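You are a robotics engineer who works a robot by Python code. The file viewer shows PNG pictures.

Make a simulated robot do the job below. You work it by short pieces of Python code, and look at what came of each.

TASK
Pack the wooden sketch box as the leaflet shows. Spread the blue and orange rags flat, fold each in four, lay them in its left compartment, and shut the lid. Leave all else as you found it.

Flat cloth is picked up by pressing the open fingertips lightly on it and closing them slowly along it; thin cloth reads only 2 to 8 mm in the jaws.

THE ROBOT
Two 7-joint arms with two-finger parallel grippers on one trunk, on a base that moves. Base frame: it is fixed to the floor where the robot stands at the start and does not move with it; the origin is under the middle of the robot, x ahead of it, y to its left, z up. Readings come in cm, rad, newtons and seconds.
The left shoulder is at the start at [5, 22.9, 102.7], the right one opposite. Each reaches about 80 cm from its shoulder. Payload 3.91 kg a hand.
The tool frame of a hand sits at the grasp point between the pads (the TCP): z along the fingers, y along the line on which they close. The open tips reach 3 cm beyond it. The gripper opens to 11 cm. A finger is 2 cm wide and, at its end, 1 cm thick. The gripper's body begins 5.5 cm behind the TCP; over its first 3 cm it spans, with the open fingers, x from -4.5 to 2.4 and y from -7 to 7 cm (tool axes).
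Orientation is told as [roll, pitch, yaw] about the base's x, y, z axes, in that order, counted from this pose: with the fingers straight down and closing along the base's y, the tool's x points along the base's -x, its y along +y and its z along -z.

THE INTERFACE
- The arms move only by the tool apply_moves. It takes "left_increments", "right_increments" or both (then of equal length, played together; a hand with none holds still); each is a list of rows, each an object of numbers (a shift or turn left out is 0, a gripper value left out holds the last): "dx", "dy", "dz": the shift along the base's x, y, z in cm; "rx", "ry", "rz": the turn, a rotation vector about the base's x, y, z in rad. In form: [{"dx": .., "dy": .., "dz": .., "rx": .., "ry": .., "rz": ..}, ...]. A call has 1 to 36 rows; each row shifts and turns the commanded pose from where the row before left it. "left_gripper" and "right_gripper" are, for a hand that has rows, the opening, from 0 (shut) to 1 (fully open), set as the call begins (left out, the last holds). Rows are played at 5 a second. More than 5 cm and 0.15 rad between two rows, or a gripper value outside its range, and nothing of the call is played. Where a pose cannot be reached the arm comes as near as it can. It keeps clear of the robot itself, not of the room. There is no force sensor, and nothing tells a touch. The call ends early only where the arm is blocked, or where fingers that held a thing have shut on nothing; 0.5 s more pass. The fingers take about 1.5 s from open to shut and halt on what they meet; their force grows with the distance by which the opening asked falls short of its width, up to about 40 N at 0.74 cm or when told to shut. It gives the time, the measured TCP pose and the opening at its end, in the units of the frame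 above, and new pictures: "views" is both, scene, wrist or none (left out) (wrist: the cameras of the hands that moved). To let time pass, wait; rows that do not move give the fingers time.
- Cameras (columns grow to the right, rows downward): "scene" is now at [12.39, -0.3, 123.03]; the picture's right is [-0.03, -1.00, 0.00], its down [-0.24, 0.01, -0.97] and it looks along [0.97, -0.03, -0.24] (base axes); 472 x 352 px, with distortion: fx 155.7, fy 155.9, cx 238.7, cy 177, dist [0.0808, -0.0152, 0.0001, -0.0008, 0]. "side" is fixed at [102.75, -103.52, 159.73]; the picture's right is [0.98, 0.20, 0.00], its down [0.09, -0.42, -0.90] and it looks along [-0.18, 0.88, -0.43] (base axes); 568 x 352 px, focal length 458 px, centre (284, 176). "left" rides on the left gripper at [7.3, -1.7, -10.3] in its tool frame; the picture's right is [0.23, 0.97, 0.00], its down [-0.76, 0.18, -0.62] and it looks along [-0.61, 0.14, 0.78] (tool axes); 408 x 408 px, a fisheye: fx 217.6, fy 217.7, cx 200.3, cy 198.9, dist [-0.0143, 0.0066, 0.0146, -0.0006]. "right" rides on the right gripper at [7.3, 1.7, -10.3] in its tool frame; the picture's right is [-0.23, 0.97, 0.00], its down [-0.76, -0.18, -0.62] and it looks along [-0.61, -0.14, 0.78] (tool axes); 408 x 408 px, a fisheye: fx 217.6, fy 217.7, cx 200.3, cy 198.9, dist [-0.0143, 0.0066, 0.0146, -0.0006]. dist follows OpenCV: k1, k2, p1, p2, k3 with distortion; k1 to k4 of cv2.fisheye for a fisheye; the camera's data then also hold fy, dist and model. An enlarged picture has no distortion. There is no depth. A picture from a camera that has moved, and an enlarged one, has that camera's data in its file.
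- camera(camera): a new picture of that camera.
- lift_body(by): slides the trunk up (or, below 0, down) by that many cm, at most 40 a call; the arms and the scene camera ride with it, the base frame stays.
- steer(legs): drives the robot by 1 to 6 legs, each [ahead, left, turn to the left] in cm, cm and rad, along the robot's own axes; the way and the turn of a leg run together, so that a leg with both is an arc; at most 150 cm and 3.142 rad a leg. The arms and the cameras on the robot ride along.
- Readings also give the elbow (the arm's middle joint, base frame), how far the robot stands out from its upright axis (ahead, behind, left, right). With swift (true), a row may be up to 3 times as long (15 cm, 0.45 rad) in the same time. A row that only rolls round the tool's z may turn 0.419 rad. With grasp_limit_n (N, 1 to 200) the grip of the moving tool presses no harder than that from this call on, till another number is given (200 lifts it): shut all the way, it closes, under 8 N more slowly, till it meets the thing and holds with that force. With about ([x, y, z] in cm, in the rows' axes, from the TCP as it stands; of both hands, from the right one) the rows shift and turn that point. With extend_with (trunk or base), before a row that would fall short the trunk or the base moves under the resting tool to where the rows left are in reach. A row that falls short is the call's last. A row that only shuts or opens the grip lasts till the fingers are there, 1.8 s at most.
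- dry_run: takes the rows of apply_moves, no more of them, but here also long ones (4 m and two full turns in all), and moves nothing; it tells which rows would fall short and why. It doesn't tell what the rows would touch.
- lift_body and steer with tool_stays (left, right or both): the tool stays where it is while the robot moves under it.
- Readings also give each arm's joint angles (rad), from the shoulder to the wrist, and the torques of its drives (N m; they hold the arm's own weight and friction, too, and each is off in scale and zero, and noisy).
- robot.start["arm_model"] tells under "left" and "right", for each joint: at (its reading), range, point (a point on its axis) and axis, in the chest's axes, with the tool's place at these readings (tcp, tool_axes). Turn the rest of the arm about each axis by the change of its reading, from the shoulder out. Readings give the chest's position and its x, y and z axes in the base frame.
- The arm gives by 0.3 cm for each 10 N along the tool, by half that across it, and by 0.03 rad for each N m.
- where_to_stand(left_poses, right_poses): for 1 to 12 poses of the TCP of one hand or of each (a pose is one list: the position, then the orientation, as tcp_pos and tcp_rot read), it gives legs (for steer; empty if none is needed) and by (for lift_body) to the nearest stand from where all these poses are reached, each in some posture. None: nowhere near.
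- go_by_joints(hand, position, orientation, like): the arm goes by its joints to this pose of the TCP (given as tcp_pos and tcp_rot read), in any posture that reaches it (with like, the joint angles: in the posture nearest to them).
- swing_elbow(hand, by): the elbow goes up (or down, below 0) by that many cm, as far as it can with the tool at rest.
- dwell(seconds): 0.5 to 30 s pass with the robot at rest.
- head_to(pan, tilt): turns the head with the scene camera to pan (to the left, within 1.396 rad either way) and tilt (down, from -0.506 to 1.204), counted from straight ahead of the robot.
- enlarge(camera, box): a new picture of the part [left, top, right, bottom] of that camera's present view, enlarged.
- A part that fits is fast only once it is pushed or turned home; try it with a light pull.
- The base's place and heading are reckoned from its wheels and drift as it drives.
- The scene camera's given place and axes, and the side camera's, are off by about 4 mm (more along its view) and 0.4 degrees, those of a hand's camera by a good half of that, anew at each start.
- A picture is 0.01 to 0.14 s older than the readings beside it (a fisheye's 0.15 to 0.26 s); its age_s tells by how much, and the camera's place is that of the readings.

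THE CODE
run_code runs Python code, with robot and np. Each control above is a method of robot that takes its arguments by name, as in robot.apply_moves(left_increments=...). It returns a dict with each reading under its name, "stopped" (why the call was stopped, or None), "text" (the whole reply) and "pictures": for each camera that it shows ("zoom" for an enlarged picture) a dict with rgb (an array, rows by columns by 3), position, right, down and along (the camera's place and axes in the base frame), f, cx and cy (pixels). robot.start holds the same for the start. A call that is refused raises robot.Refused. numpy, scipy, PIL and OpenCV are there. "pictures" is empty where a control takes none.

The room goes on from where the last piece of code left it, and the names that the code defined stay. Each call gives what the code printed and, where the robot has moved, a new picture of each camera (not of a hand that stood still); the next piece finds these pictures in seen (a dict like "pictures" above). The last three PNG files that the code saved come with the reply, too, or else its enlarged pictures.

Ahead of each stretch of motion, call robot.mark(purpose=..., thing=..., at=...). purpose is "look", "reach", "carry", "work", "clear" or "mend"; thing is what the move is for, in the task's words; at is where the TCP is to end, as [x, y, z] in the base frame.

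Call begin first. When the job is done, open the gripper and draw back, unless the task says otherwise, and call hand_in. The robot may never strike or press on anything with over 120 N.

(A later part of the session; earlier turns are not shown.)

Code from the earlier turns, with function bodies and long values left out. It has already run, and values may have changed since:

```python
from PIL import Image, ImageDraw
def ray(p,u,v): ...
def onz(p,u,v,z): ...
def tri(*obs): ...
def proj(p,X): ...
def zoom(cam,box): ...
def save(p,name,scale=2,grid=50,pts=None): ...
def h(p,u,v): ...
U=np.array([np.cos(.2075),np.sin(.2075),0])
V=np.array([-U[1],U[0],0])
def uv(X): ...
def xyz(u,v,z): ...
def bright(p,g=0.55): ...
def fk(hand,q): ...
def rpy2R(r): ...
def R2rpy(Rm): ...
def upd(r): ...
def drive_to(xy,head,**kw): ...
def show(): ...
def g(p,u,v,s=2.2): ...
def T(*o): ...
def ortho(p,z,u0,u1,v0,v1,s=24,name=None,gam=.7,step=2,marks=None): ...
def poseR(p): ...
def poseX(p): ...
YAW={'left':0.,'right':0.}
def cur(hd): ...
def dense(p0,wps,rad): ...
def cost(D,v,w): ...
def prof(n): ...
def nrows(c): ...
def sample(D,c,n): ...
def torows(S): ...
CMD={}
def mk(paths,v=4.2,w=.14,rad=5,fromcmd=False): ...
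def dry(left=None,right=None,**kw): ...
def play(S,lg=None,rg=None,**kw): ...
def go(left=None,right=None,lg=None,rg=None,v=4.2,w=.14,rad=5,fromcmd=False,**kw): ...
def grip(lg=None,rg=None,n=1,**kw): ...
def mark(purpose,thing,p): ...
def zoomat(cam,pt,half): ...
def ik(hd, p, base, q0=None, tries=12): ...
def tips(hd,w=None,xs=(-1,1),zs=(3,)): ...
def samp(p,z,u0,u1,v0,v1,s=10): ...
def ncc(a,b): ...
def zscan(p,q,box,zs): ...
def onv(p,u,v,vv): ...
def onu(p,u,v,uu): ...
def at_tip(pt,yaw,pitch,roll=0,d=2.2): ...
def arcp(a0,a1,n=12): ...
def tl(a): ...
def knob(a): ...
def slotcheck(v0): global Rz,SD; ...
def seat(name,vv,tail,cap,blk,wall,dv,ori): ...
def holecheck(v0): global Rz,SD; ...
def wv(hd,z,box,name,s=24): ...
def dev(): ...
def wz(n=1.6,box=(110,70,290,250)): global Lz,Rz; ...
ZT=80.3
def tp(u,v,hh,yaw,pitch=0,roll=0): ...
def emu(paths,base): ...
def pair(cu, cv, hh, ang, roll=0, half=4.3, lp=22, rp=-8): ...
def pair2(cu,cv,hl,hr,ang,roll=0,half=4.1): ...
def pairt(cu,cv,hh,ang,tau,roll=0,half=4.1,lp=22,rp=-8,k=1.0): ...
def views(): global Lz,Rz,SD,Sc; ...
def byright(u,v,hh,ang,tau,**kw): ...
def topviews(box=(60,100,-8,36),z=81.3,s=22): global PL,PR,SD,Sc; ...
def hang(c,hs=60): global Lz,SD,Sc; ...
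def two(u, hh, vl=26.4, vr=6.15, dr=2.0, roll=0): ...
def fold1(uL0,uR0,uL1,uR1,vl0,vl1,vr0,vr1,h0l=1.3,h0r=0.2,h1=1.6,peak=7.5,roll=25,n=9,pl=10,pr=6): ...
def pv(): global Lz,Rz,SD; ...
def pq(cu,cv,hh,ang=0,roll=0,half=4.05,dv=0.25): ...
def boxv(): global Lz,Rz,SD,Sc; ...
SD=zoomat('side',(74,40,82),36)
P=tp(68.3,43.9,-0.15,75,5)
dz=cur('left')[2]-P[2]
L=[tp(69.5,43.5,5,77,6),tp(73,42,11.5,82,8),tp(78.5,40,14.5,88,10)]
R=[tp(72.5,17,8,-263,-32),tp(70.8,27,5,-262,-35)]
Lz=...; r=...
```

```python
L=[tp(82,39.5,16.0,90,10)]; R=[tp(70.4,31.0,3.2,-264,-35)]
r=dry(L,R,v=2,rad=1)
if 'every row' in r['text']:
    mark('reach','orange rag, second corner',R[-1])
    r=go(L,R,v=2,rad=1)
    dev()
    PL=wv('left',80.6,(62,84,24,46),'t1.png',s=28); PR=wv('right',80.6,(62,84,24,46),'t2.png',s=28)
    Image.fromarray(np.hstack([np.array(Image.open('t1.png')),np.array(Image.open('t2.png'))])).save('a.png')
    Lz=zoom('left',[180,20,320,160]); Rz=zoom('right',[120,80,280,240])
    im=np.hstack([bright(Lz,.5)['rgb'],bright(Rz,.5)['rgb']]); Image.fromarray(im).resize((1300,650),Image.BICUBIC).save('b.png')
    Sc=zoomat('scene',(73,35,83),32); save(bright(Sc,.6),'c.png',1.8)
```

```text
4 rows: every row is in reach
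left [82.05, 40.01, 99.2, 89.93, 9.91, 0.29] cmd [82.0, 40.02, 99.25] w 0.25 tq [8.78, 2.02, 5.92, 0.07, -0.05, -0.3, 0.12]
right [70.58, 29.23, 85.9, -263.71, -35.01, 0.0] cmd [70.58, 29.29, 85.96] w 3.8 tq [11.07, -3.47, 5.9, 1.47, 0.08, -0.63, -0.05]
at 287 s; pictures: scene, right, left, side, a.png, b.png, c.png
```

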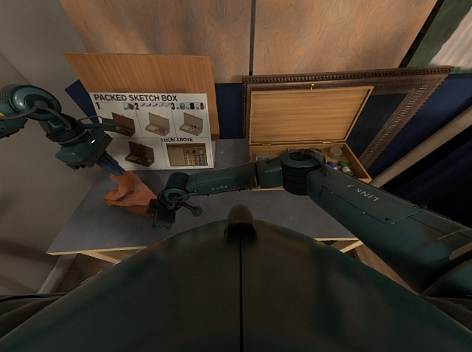

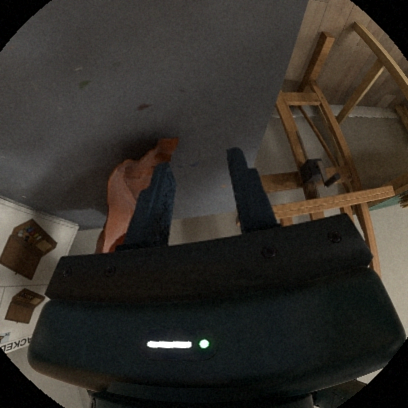

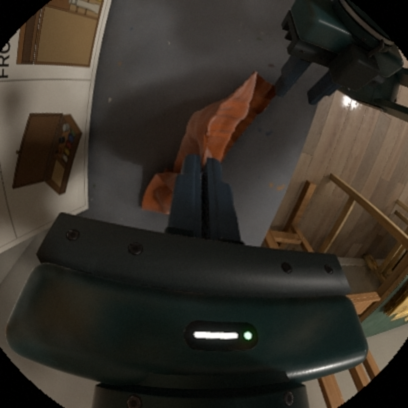

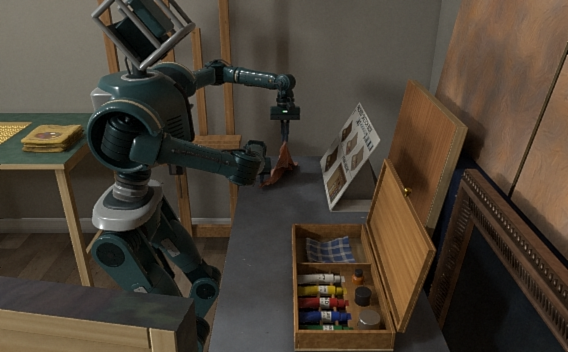

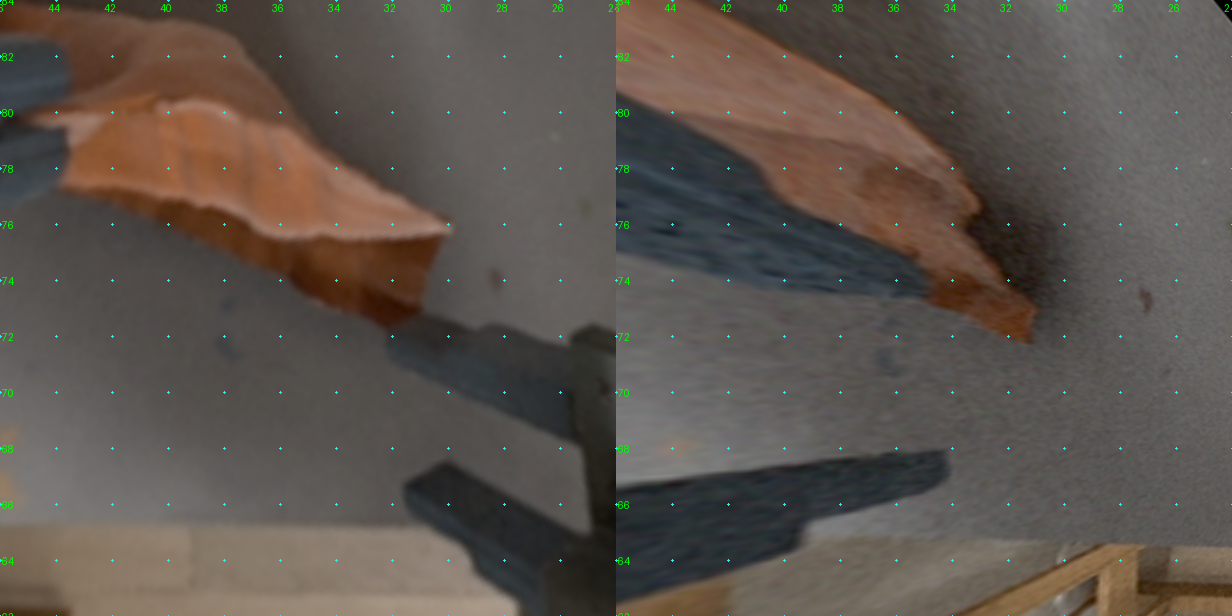

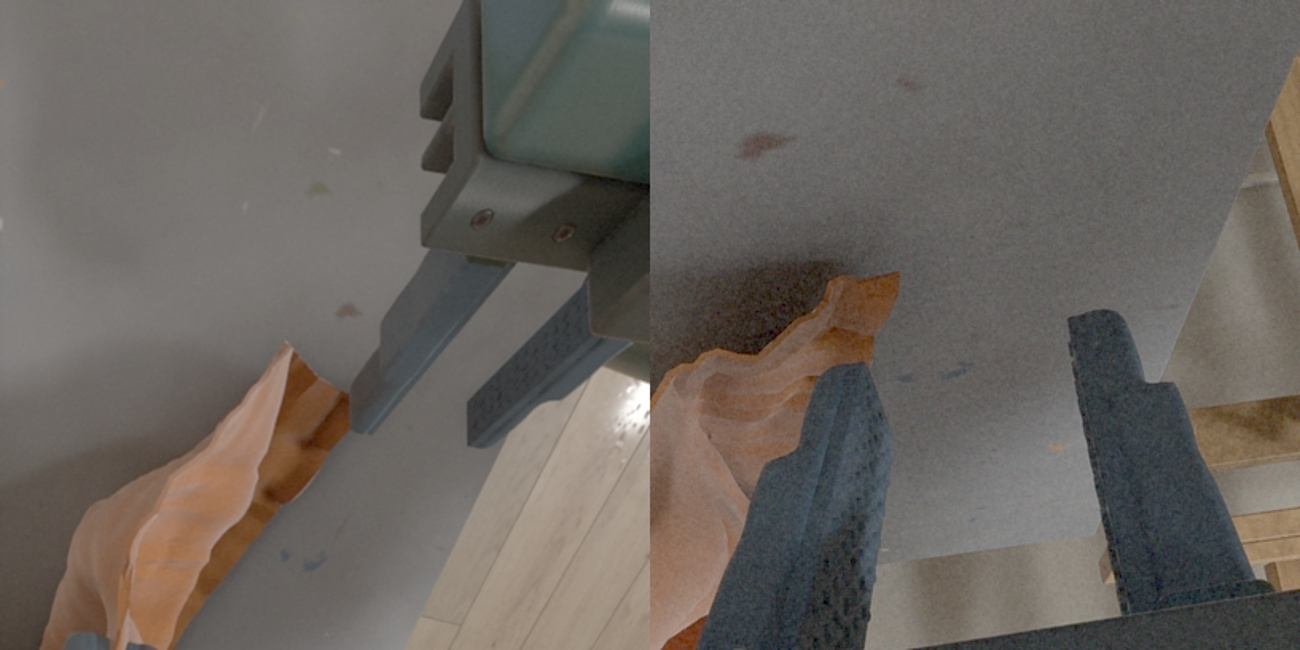

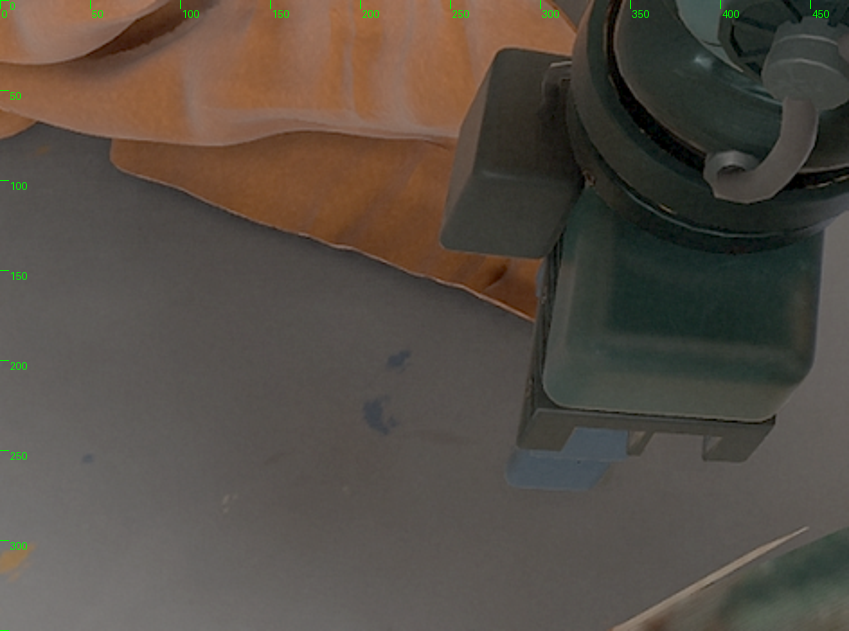

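```python
s=650/408
X,e=tri(g(Lz,287,343,s),g(Rz,58,351,s)); print('apex',uv(X),e)
X,e=tri(g(Lz,345,395,s),g(Rz,180,279,s)); print('knee',uv(X),e)
X,e=tri(g(Lz,315,375,s),g(Rz,140,322,s)); print('mid',uv(X),e)
for z in (80.35,80.6,81.0): print(z,'B',uv(onz(*g(Rz,249,272,s),z)),'knee',uv(onz(*g(Rz,180,279,s),z)),'BD',uv(onz(*g(Rz,223,337,s),z)),uv(onz(*g(Lz,285,502,s),z)),uv(onz(*g(Sc,535,320,1.8),z)))
Rz2=zoom('right',[130,115,210,195]); save(bright(Rz2,.5),'a.png',2)
Lz2=zoom('left',[230,55,300,125]); save(bright(Lz2,.5),'b.png',2)
SD=zoomat('side',(73,33,84),24); save(bright(SD,.6),'c.png',1.7)
```

```text
apex [76.02 30.32 82.16] [0.39, 0.39]
knee [73.04 31.05 80.72] [0.15, 0.15]
mid [74.38 30.92 81.46] [0.3, 0.3]
80.35 B [71.76 31.62 80.35] knee [73.28 31.47 80.35] BD [72.91 34.25 80.35] [73.78 35.66 80.35] [73.96 33.26 80.35]
80.6 B [71.71 31.26 80.6 ] knee [73.2 31.1 80.6] BD [72.84 33.81 80.6 ] [73.87 35.66 80.6 ] [73.84 33.13 80.6 ]
81.0 B [71.65 30.66 81.  ] knee [73.07 30.52 81.  ] BD [72.72 33.11 81.  ] [74.   35.64 81.  ] [73.66 32.91 81.  ]
at 287 s; pictures: a.png, b.png, c.png
```

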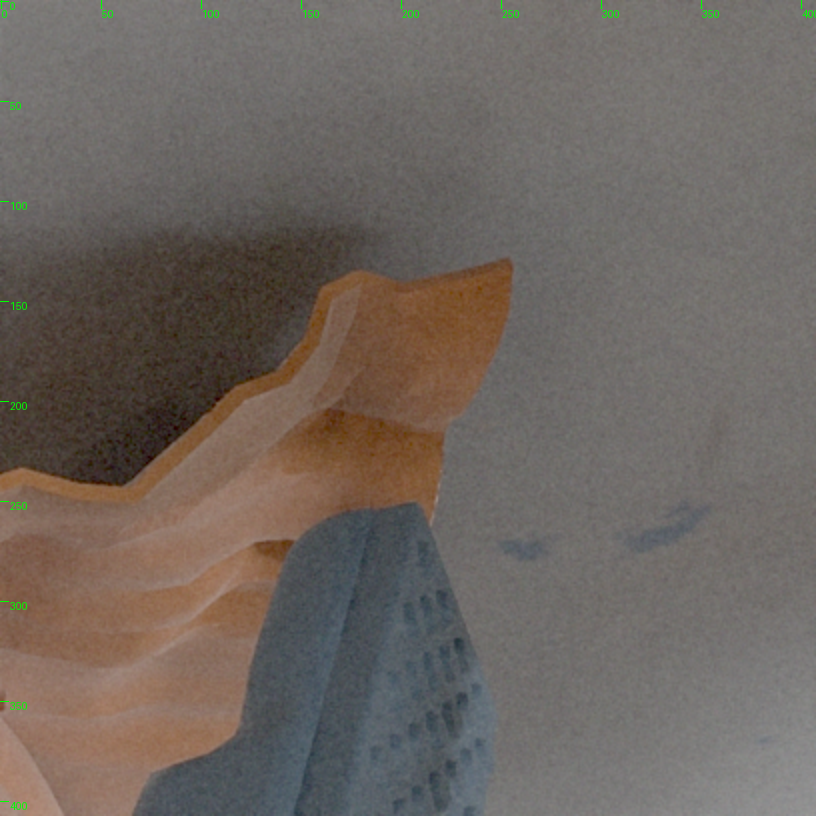

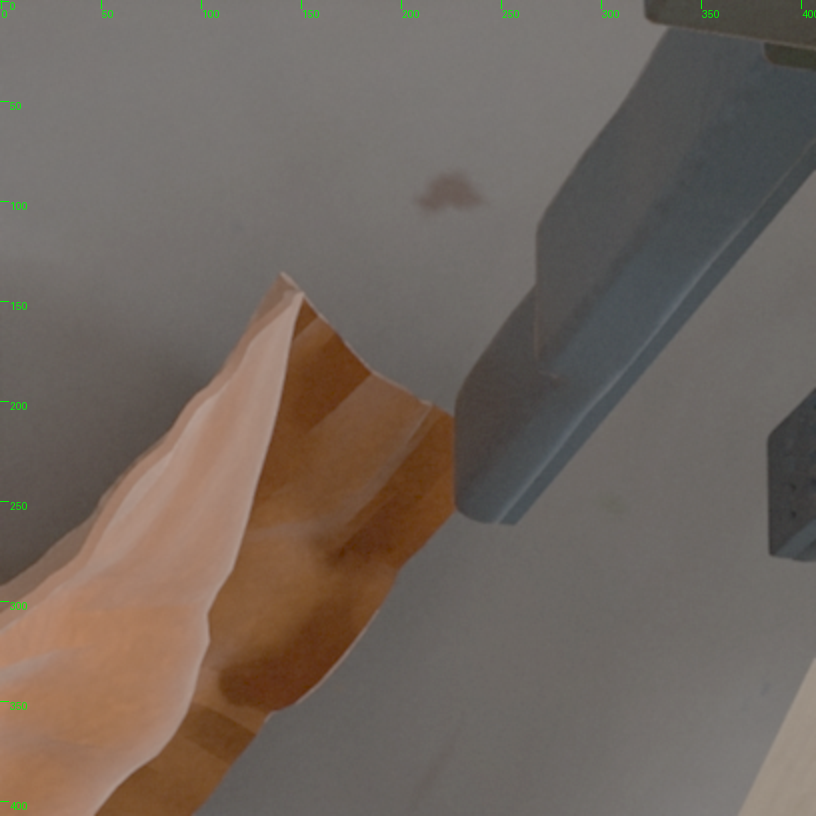

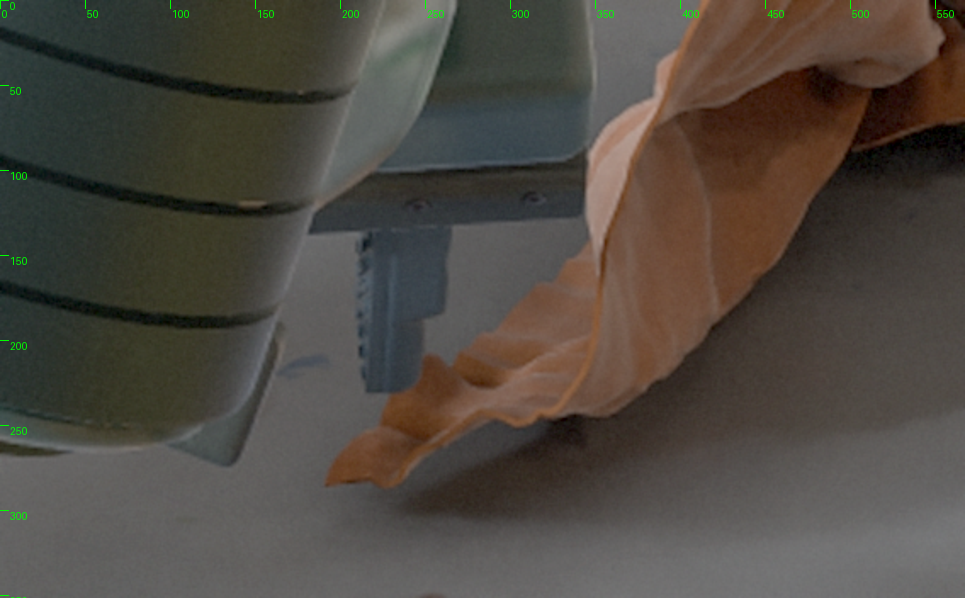

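```python
p=cur('right'); Rm=poseR(p); X0=poseX(p)
for a in(-1,1):
    for b in (-1,1):
        t=X0+Rm@np.array([a,b*1.9,3.0]); print(a,b,uv(t),(proj(SD,t)[0]+.5)*1.7)
SDc=dict(SD)
for sh in [(1.3,-.3,0),(0.9,-.3,0)]:
    SDc['position']=np.array(SD['position'])+sh[0]*U+sh[1]*V
    for nm,a,b in [('B',(512,261),(326,487)),('knee',(358,272),(392,488)),('bd1',(445,425),(383,427))]:
        X,e=tri(g(Rz2,*a,2),g(SDc,*b,1.7)); print(sh,nm,uv(X),e)
    X,e=tri(g(Lz2,283,273,2),g(SDc,553,415,1.7)); print('apex L/side',uv(X),e)
    X,e=tri(g(Lz2,430,403,2),g(SDc,392,488,1.7)); print('knee L/side',uv(X),e)
    X,e=tri(g(Lz2,372,373,2),g(SDc,487,418,1.7)); print('mid L/side',uv(X),e)
```

```text
-1 -1 [72.19 31.96 84.02] [430.71852747 325.76443087]
-1 1 [68.41 31.54 84.02] [226.98513191 336.02108133]
1 -1 [72.37 30.33 82.87] [438.4345889  419.91506183]
1 1 [68.59 29.92 82.87] [233.55998284 430.44558948]
(1.3, -0.3, 0) B [71.54 29.9  81.52] [0.01, 0.01]
(1.3, -0.3, 0) knee [72.73 30.06 81.36] [0.07, 0.07]
(1.3, -0.3, 0) bd1 [72.51 31.99 81.63] [0.08, 0.08]
apex L/side [76.19 30.2  82.75] [0.41, 0.41]
knee L/side [72.96 30.97 80.86] [0.25, 0.25]
mid L/side [74.64 30.99 82.37] [0.12, 0.12]
(0.9, -0.3, 0) B [71.31 28.51 82.35] [0.12, 0.12]
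(0.9, -0.3, 0) knee [72.45 28.87 82.07] [0.04, 0.04]
(0.9, -0.3, 0) bd1 [72.21 30.26 82.57] [0.02, 0.02]
apex L/side [75.97 30.21 82.69] [0.61, 0.61]
knee L/side [72.73 30.98 80.78] [0.44, 0.44]
mid L/side [74.42 30.99 82.3 ] [0.31, 0.31]
at 287 s; pictures: none, as the robot has not moved
```

```python
L=[tp(81.8,39.2,15.0,90,10)]; R=[tp(72.5,31.2,2.9,-248,-35),tp(72.7,31.5,0.4,-244,-35)]
r=dry(L,R,v=1.8,rad=.8)
if 'every row' in r['text']:
    mark('reach','orange rag, second corner',R[-1])
    r=go(L,R,v=1.8,rad=.8)
    dev()
    Rz2=zoom('right',[140,100,260,220]); save(bright(Rz2,.5),'a.png',1.7)
    Lz2=zoom('left',[220,45,320,145]); save(bright(Lz2,.5),'b.png',1.7)
    SD=zoomat('side',(72,32,83),24); save(bright(SD,.6),'c.png',1.5)
```

```text
5 rows: every row is in reach
left [81.73, 39.7, 98.19, 90.21, 9.91, -0.17] cmd [81.8, 39.72, 98.25] w 0.25 tq [8.18, 1.26, 5.82, -0.35, -0.1, -0.25, 0.14]
right [73.49, 29.95, 83.31, -244.06, -35.12, 0.11] cmd [73.45, 29.95, 83.16] w 3.8 tq [11.5, -3.98, 3.76, 2.04, 0.05, -0.33, -0.02]
at 288 s; pictures: scene, right, left, side, a.png, b.png, c.png
```

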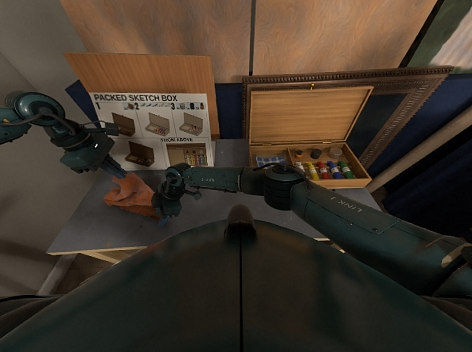

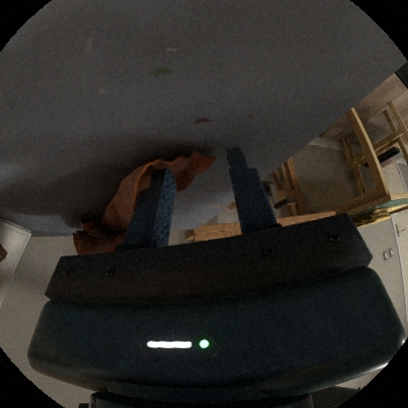

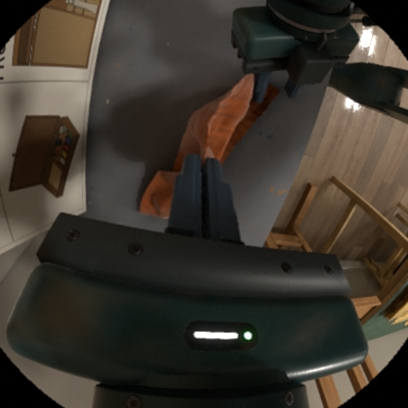

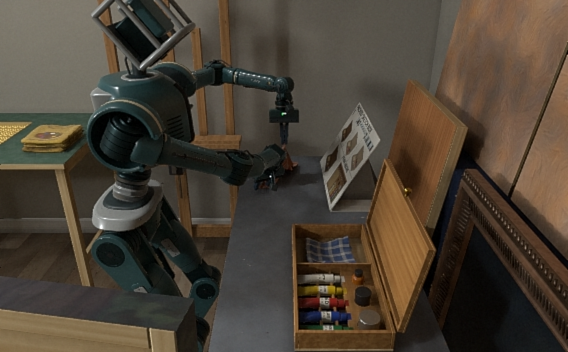

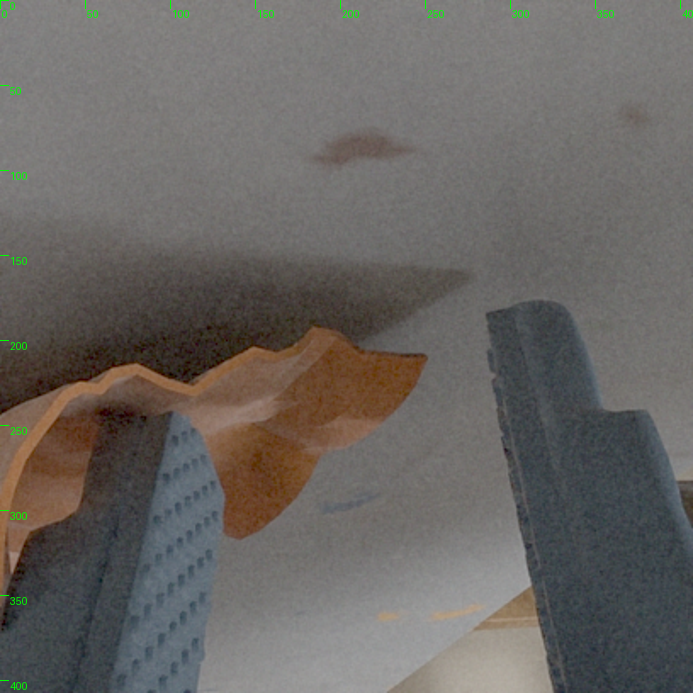

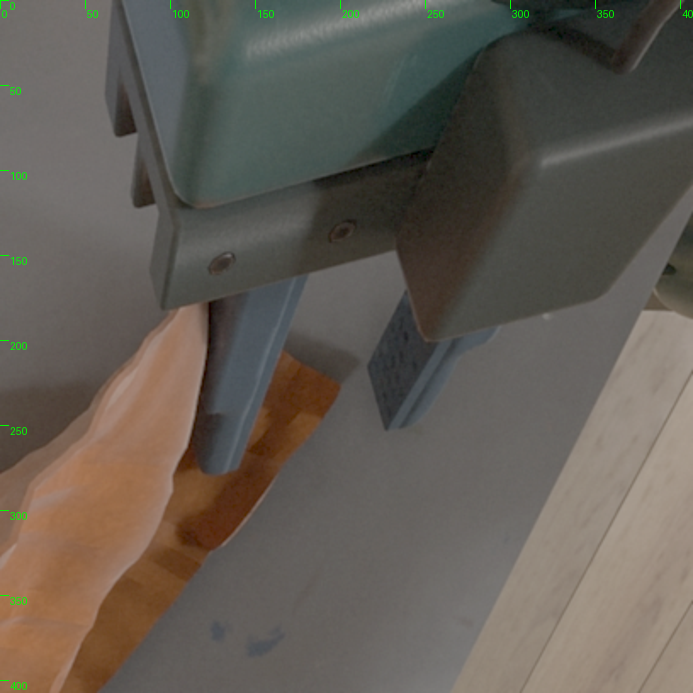

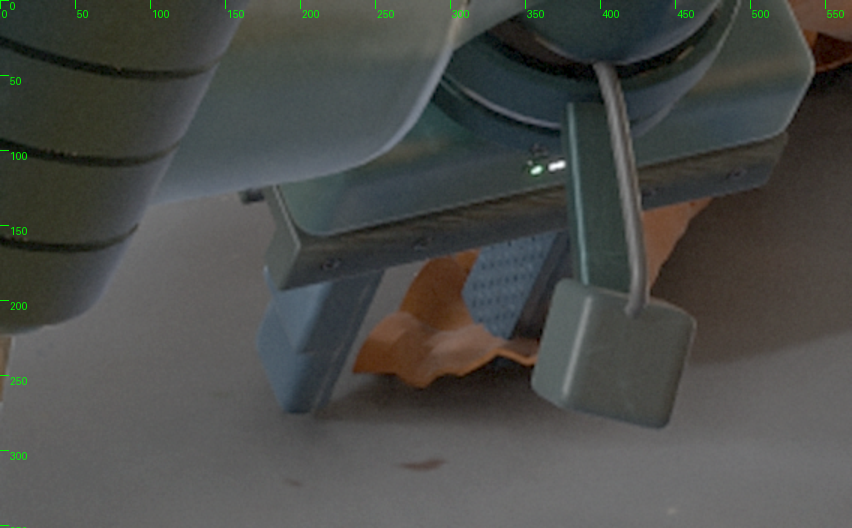

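```python
grip(rg=0,grasp_limit_n=7.5); grip(rg=0,grasp_limit_n=200)
dev()
Rz2=zoom('right',[140,100,260,220]); save(bright(Rz2,.5),'a.png',1.7)
Lz2=zoom('left',[220,45,320,145]); save(bright(Lz2,.5),'b.png',1.7)
# lift, untwist and spread
L=[tp(80,41,21,90,15),tp(77,40,29,90,22),tp(74,33,33,90,28),tp(72,26.5,33,90,30)]
R=[tp(74,29,7,-235,-28),tp(76,24,19,-185,-5),tp(74,14,30,-125,20),tp(72,5.5,33,-90,30)]
r=dry(L,R,v=3.4,w=.14,rad=4)
```

```text
widths 0.25 0.17
widths 0.25 0.17
left [81.74, 39.71, 98.2, 90.21, 9.91, -0.17] cmd [81.8, 39.72, 98.25] w 0.25 tq [8.48, 1.7, 5.85, -0.14, -0.05, -0.2, 0.14]
right [73.53, 29.95, 83.31, -244.18, -35.29, 0.29] cmd [73.45, 29.95, 83.16] w 0.17 tq [10.41, -4.36, 3.18, 1.54, 0.0, -0.13, 0.0]
23 rows: right hand would fall short: row 5, 6, 7 (row 5: joint 2 at its end (1 is at the shoulder); short by 1.0 cm and 0.07 rad; another posture of the arm reaches the last pose; with extend_with the robot looks for a place from which the rows are in reach)
at 291 s; pictures: scene, right, side, a.png, b.png
```

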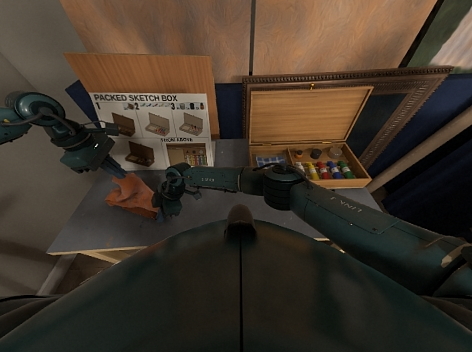

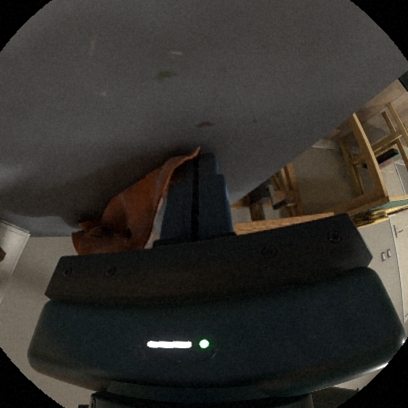

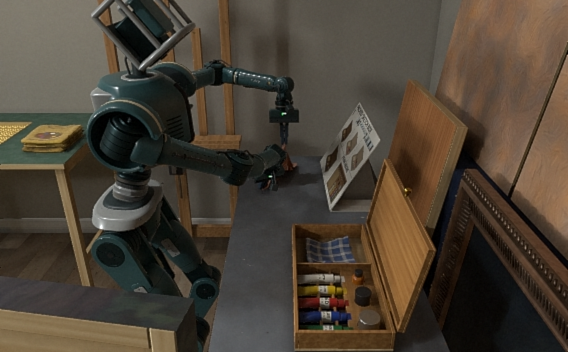

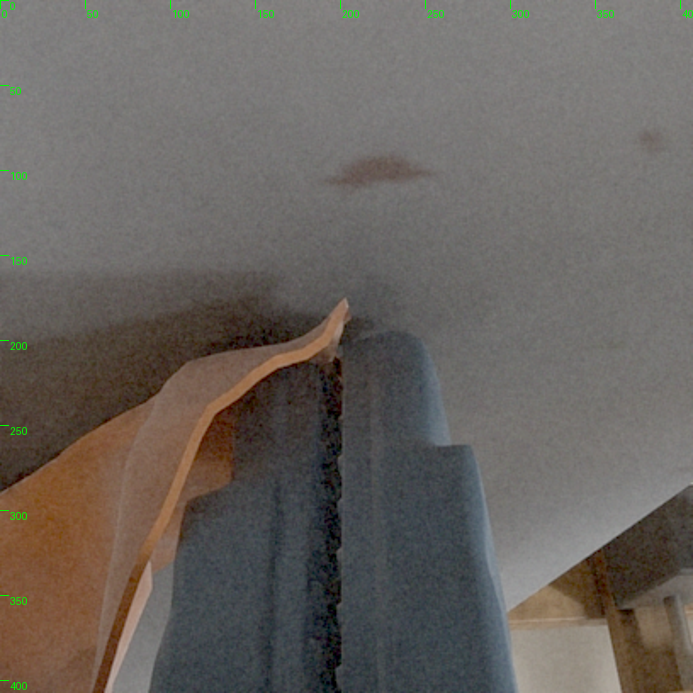

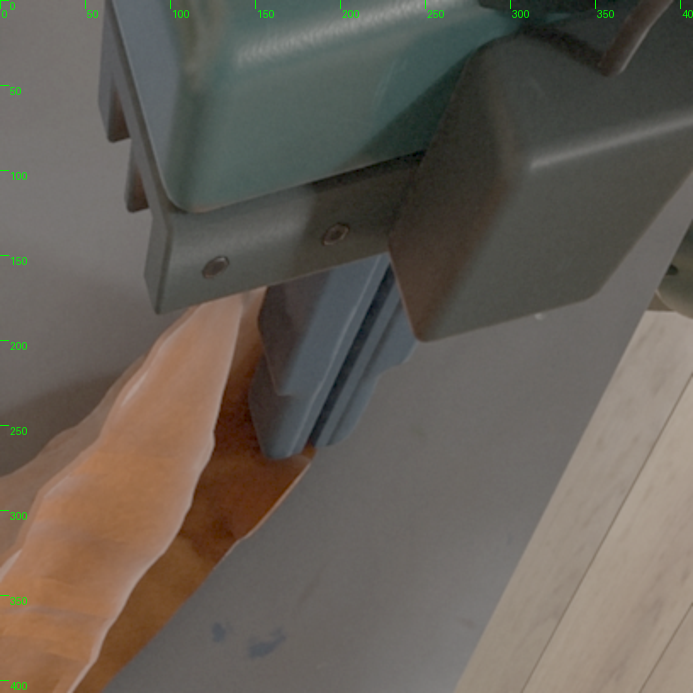

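```python
from scipy.interpolate import PchipInterpolator
from scipy.spatial.transform import Rotation as Rot
def tipof(p): 
    X=poseX(p)+poseR(p)[:,2]*3; return np.array([X@U,X@V,X[2]-ZT])
def sync(W,v=3.6,w=.14):
    A=np.array([np.r_[cur('left'),cur('right')]]+[np.r_[l,r] for l,r in W],float)
    def c(a,b):
        return max(max(np.linalg.norm(a[k:k+3]-b[k:k+3])/v,np.linalg.norm(Rot.from_matrix(poseR(a[k:k+6]).T@poseR(b[k:k+6])).as_rotvec())/w) for k in(0,6))
    t=np.r_[0,np.cumsum([c(A[i],A[i+1]) for i in range(len(A)-1)])]
    D=PchipInterpolator(t,A)(np.linspace(0,t[-1],400))
    cs=np.r_[0,np.cumsum([c(D[i],D[i+1]) for i in range(399)])]
    n=int(np.ceil(cs[-1]))+1
    st=np.ones(n); st[0]=st[-1]=.5; q=np.r_[0,np.cumsum(st)]/st.sum()*cs[-1]
    S=np.stack([np.interp(q,cs,D[:,k]) for k in range(12)],1)
    return dict(left=S[:,:6],right=S[:,6:])
def drys(S):
    a={}
    for hd,s in S.items():
        if len(s)>37: s=s[np.linspace(0,len(s)-1,37).round().astype(int)]
        a[hd+'_increments']=torows(s)
    r=robot.dry_run(**a); print(len(S['left'])-1,'rows',r['text']); print('dist',[round(float(np.linalg.norm(tipof(l)-tipof(r_))),1) for l,r_ in zip(S['left'],S['right'])]); return 'every row' in r['text']
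W=[(tp(80,37,19,90,14),tp(73.5,26,7,-240,-33)),
   (tp(77,33,26,90,20),tp(74,17,19,-205,-15)),
   (tp(74,29,31,90,26),tp(73,10.5,29,-150,10)),
   (tp(72,25.5,32,90,30),tp(72,6.3,32,-90,30))]
S=sync(W); ok=drys(S)
```

```text
25 rows every row is in reach
dist [18.6, 18.3, 17.8, 17.5, 17.3, 17.3, 17.4, 17.5, 17.7, 17.8, 18.0, 18.1, 18.2, 18.4, 18.4, 18.5, 18.6, 18.7, 18.8, 18.8, 18.9, 18.9, 19.0, 19.1, 19.2, 19.2]
at 291 s; pictures: scene, side
```

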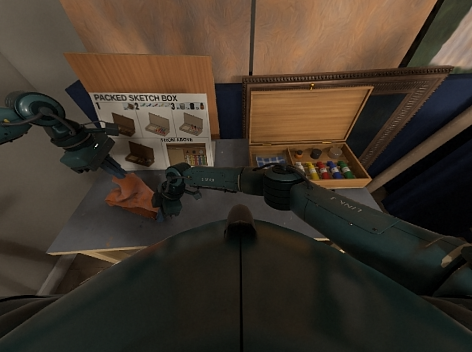

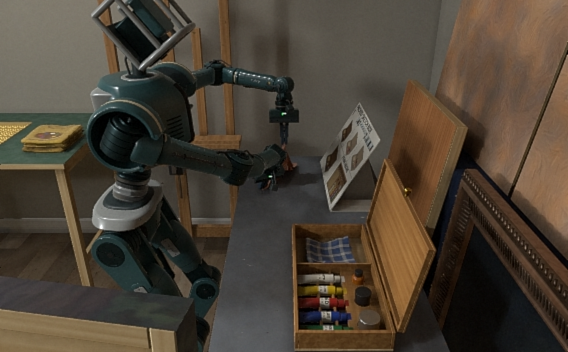

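```python
mark('work','orange rag, spread',W[-1][1])
r=play(S)
dev()
SD=zoomat('side',(71,16,98),75); save(bright(SD,.6),'c.png',1.7)
Sc=zoomat('scene',(72,16,104),90); save(bright(Sc,.6),'a.png',1.8)
Lz=zoom('left',[60,10,360,310]); Rz=zoom('right',[50,10,350,310])
im=np.hstack([bright(Lz,.5)['rgb'],bright(Rz,.5)['rgb']]); Image.fromarray(im).resize((1300,650),Image.BICUBIC).save('b.png')
```

```text
STOPPED: stopped in row 3 (right hand): the held thing left the tool; the commanded pose is now the measured one
ERR {'left': array([  8.64,  11.53, -14.24,   0.1 , -17.39,  -0.23]), 'right': array([   1.96,   21.78,  -27.79, -152.4 ,  -64.03,   -0.17])} .698, -5.236]
trunk travel left (down, up): [-41.8, 8.5]
robot x, y, heading: [36.37, 12.5, 0.148]
stands out: [46.0, 30.0, 59.0, 30.0]
chest position: [36.01, 12.48, 119.79]
chest axes: [[0.9889, 0.1486, 0.0003], [-0.1486, 0.9889, 0.0004], [-0.0002, -0.0004, 1.0]]
head pan, tilt: [0.002, 0.899]
stopped in row 3 (right hand): the held thing left the tool; the commanded pose is now the measured one
left [80.64, 38.53, 100.66, 90.1, 12.61, -0.23] cmd [72.0, 27.0, 114.9] w 0.25 tq [8.37, 1.14, 5.9, -0.56, 0.08, -0.14, 0.15]
right [73.96, 26.58, 87.11, -242.4, -34.03, -0.17] cmd [72.0, 4.8, 114.9] w 0.0 tq [11.91, -3.72, 5.63, 1.53, 0.37, -0.28, -0.04]
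at 293 s; pictures: scene, right, left, side, c.png, a.png, b.png
```

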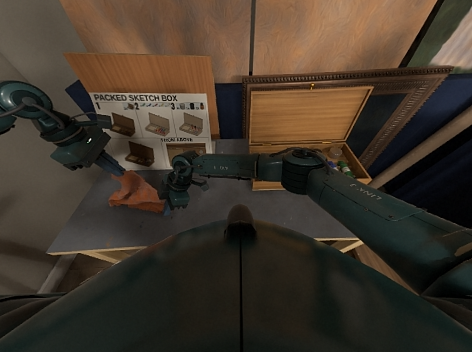

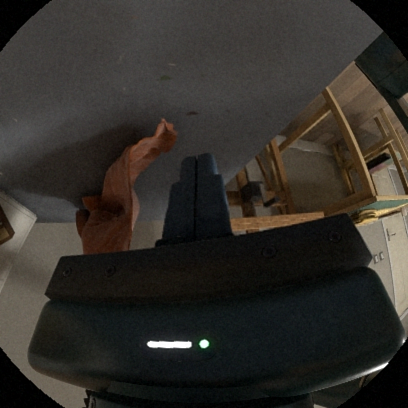

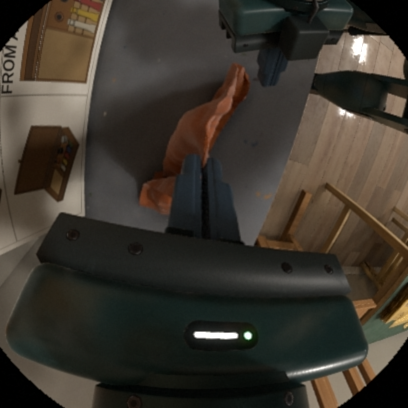

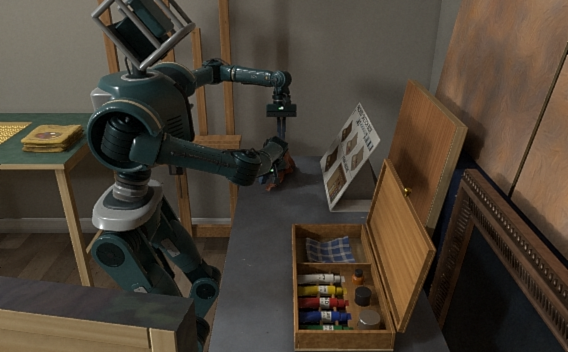

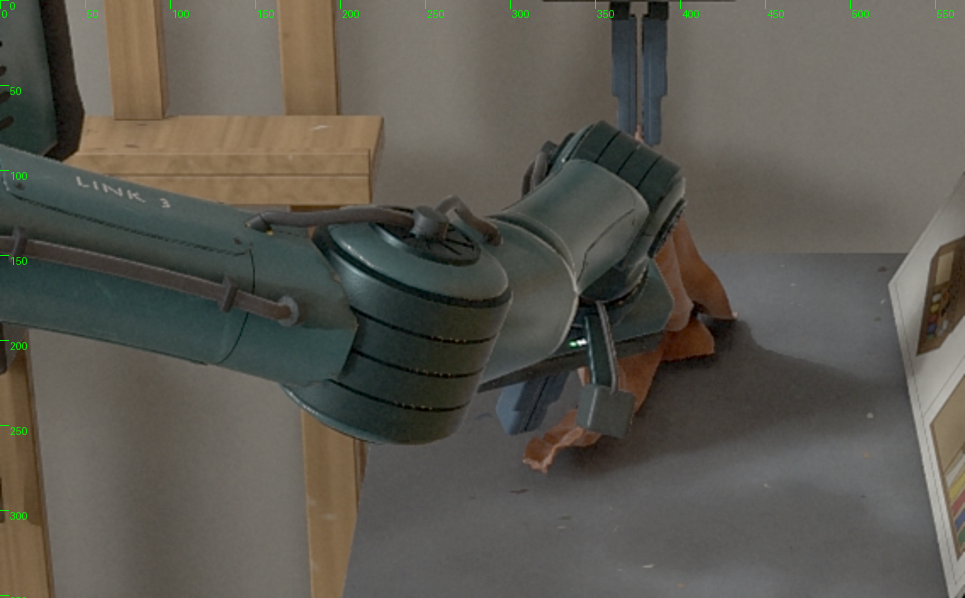

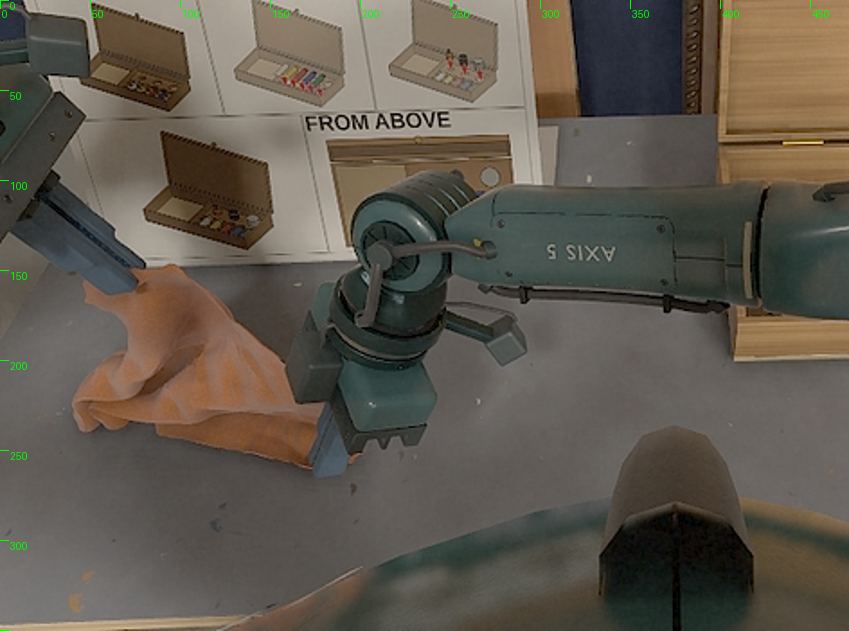

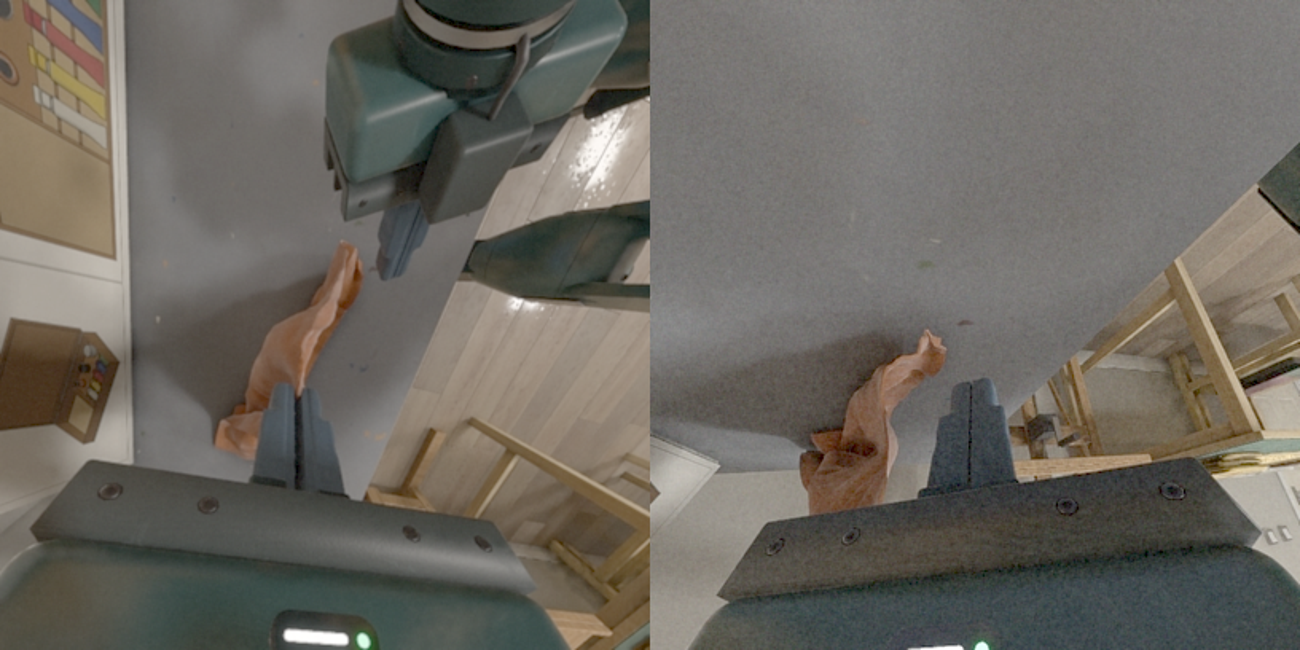

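```python
CMD['left']=cur('left'); CMD['right']=cur('right'); YAW['left']=90; YAW['right']=-242
print(cur('left'),cur('right'))
Rz2=zoom('right',[115,95,205,185]); save(bright(Rz2,.5),'a.png',2)
Lz2=zoom('left',[195,50,275,130]); save(bright(Lz2,.5),'b.png',2)
SD=zoomat('side',(75,30,83),24); save(bright(SD,.6),'c.png',1.7)
```

```text
[ 80.63831298  38.53395619 100.66        90.09761328  12.60507149
  -0.22918312] [ 7.39630133e+01  2.65827983e+01  8.71100000e+01 -2.42400413e+02
 -3.40336930e+01 -1.71887339e-01]
at 293 s; pictures: a.png, b.png, c.png
```

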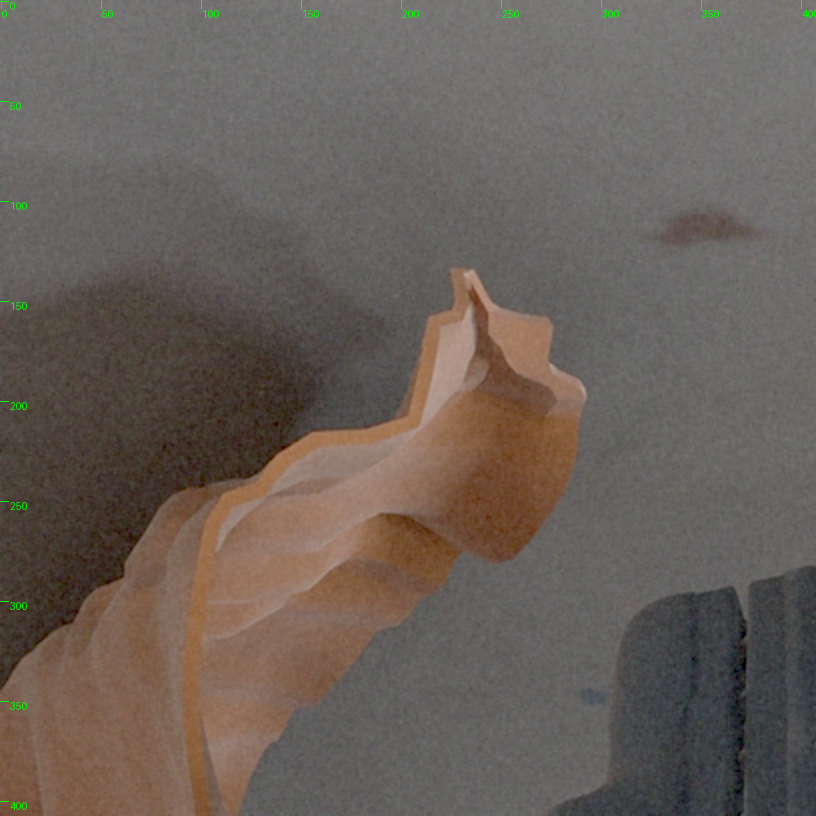

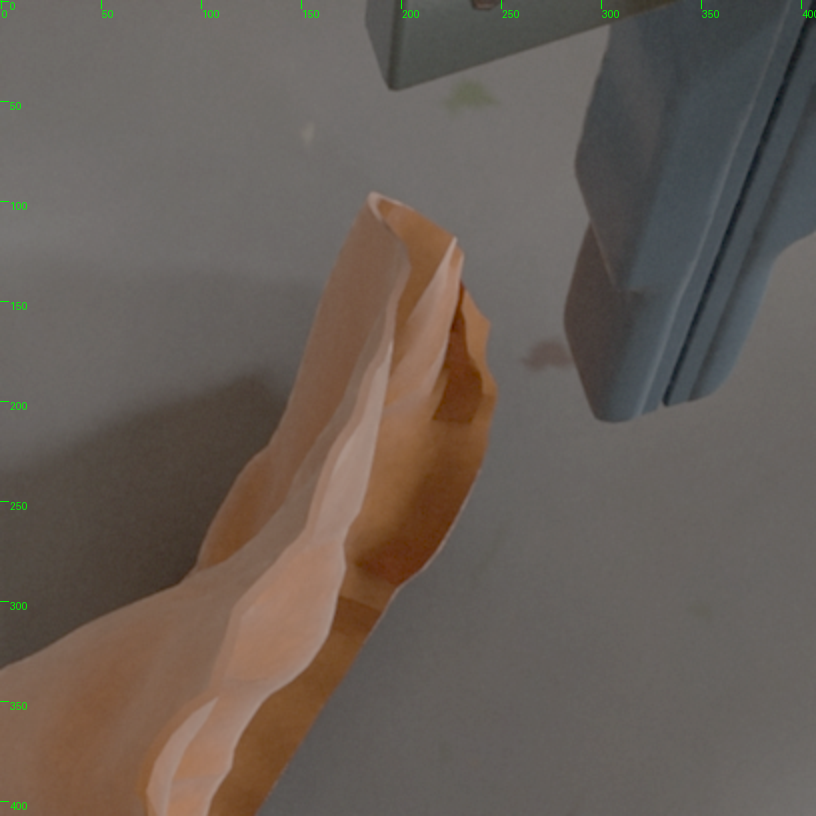

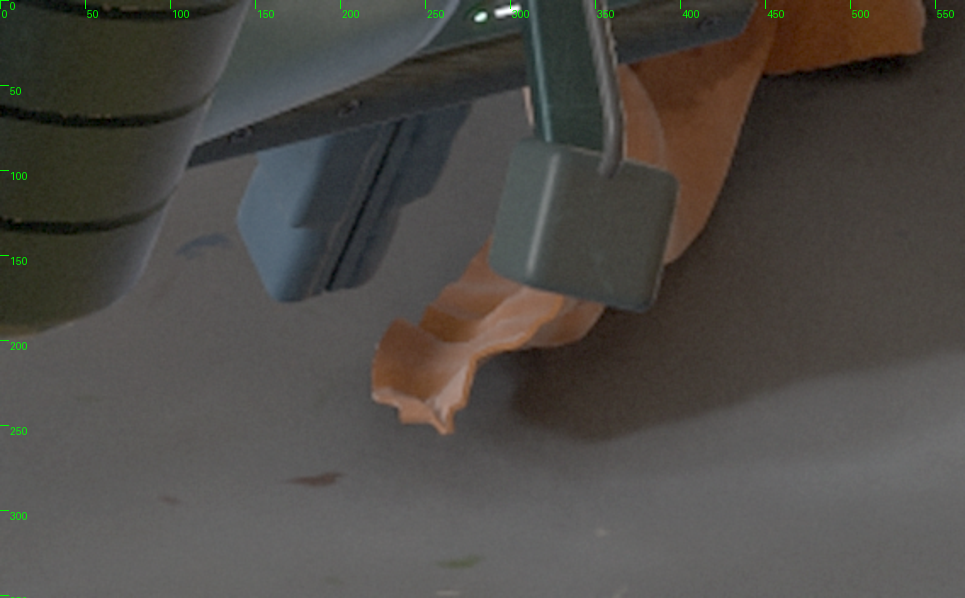

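```python
Lc=dict(Lz2); Lc['position']=np.array(Lz2['position'])-0.6*U-0.75*V
for nm,a,b in [('spot',(705,228),(548,355)),('crease',(465,272),(373,195)),('crease?',(465,272),(456,238)),('B',(551,320),(456,238)),('B2',(551,320),(489,325)),('knee',(586,395),(495,390)),('bump',(500,560),(425,565)),('AB1',(412,425),(405,258)),('AB1b',(432,320),(373,195)),('AB2',(215,505),(388,345))]:
    X,e=tri(g(Rz2,*a,2),g(Lc,*b,2)); print(nm,uv(X),e)
SDc=dict(SD); SDc['position']=np.array(SD['position'])+1.3*U-.3*V-np.array([0,0,.45])
for nm,a,b in [('spot',(315,480),(548,355)),('crease',(446,432),(373,195)),('crease?',(446,432),(456,238)),('B',(400,420),(456,238)),('B2',(400,420),(489,325)),('knee',(373,395),(495,390)),('bump',(400,322),(425,565))]:
    X,e=tri(g(SDc,*a,1.7),g(Lc,*b,2)); print('side',nm,uv(X),e)
```

```text
spot [73.33 27.54 80.34] [0.1, 0.1]
crease [76.61 26.33 82.03] [0.66, 0.66]
crease? [75.81 26.59 81.9 ] [0.09, 0.09]
B [75.5  26.63 82.22] [0.29, 0.29]
B2 [74.85 27.57 81.53] [0.15, 0.15]
knee [74.41 28.47 81.62] [0.11, 0.11]
bump [74.8  31.35 81.7 ] [0.15, 0.15]
AB1 [76.49 27.24 82.91] [0.16, 0.16]
AB1b [76.77 26.44 82.44] [0.56, 0.56]
AB2 [77.26 28.43 83.16] [0.65, 0.65]
side spot [73.21 27.47 79.99] [0.08, 0.08]
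side crease [76.46 26.26 81.47] [0.72, 0.72]
side crease? [75.69 26.5  81.48] [0.05, 0.05]
side B [75.28 26.54 81.61] [0.38, 0.38]
side B2 [74.75 27.5  81.23] [0.13, 0.13]
side knee [74.28 28.4  81.27] [0.07, 0.07]
side bump [74.66 31.31 81.31] [0.1, 0.1]
at 293 s; pictures: none, as the robot has not moved
```

```python
W=[(tp(79.5,35,25,90,12),tp(73.5,18,9,-215,-20)),
   (tp(77.5,29,33,90,12),tp(74.5,11,14,-155,12)),
   (tp(76,26,37,90,12),tp(75.5,9,15,-90,65))]
S=sync(W,v=4); ok=drys(S)
if ok:
    mark('mend','orange rag, second corner',W[-1][1])
    r=play(S,rg=3.2)
    dev()
    SD=zoomat('side',(75,24,98),70); save(bright(SD,.6),'c.png',1.7)
    Sc=zoomat('scene',(76,24,102),85); save(bright(Sc,.6),'a.png',1.8)
    Lz=zoom('left',[100,30,340,270]); Rz=zoom('right',[50,10,350,310])
    im=np.hstack([bright(Lz,.5)['rgb'],bright(Rz,.5)['rgb']]); Image.fromarray(im).resize((1300,650),Image.BICUBIC).save('b.png')
```

```text
24 rows every row is in reach
dist [18.0, 18.9, 20.7, 22.4, 23.8, 24.5, 25.1, 25.4, 25.7, 25.8, 25.9, 26.0, 26.1, 26.4, 26.7, 26.9, 27.1, 27.3, 27.4, 27.6, 27.6, 27.7, 27.8, 27.8, 27.8]
left [75.96, 26.64, 120.28, 89.93, 12.32, 0.11] cmd [76.0, 26.62, 120.23] w 0.25 tq [8.86, -1.5, 4.8, -2.35, -0.14, -0.34, 0.11]
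right [75.52, 6.28, 96.57, -90.61, 65.03, -0.4] cmd [75.5, 6.28, 96.57] w 3.2 tq [11.48, -0.47, 5.29, -0.49, 0.01, -0.87, 0.03]
at 298 s; pictures: scene, right, left, side, c.png, a.png, b.png
```

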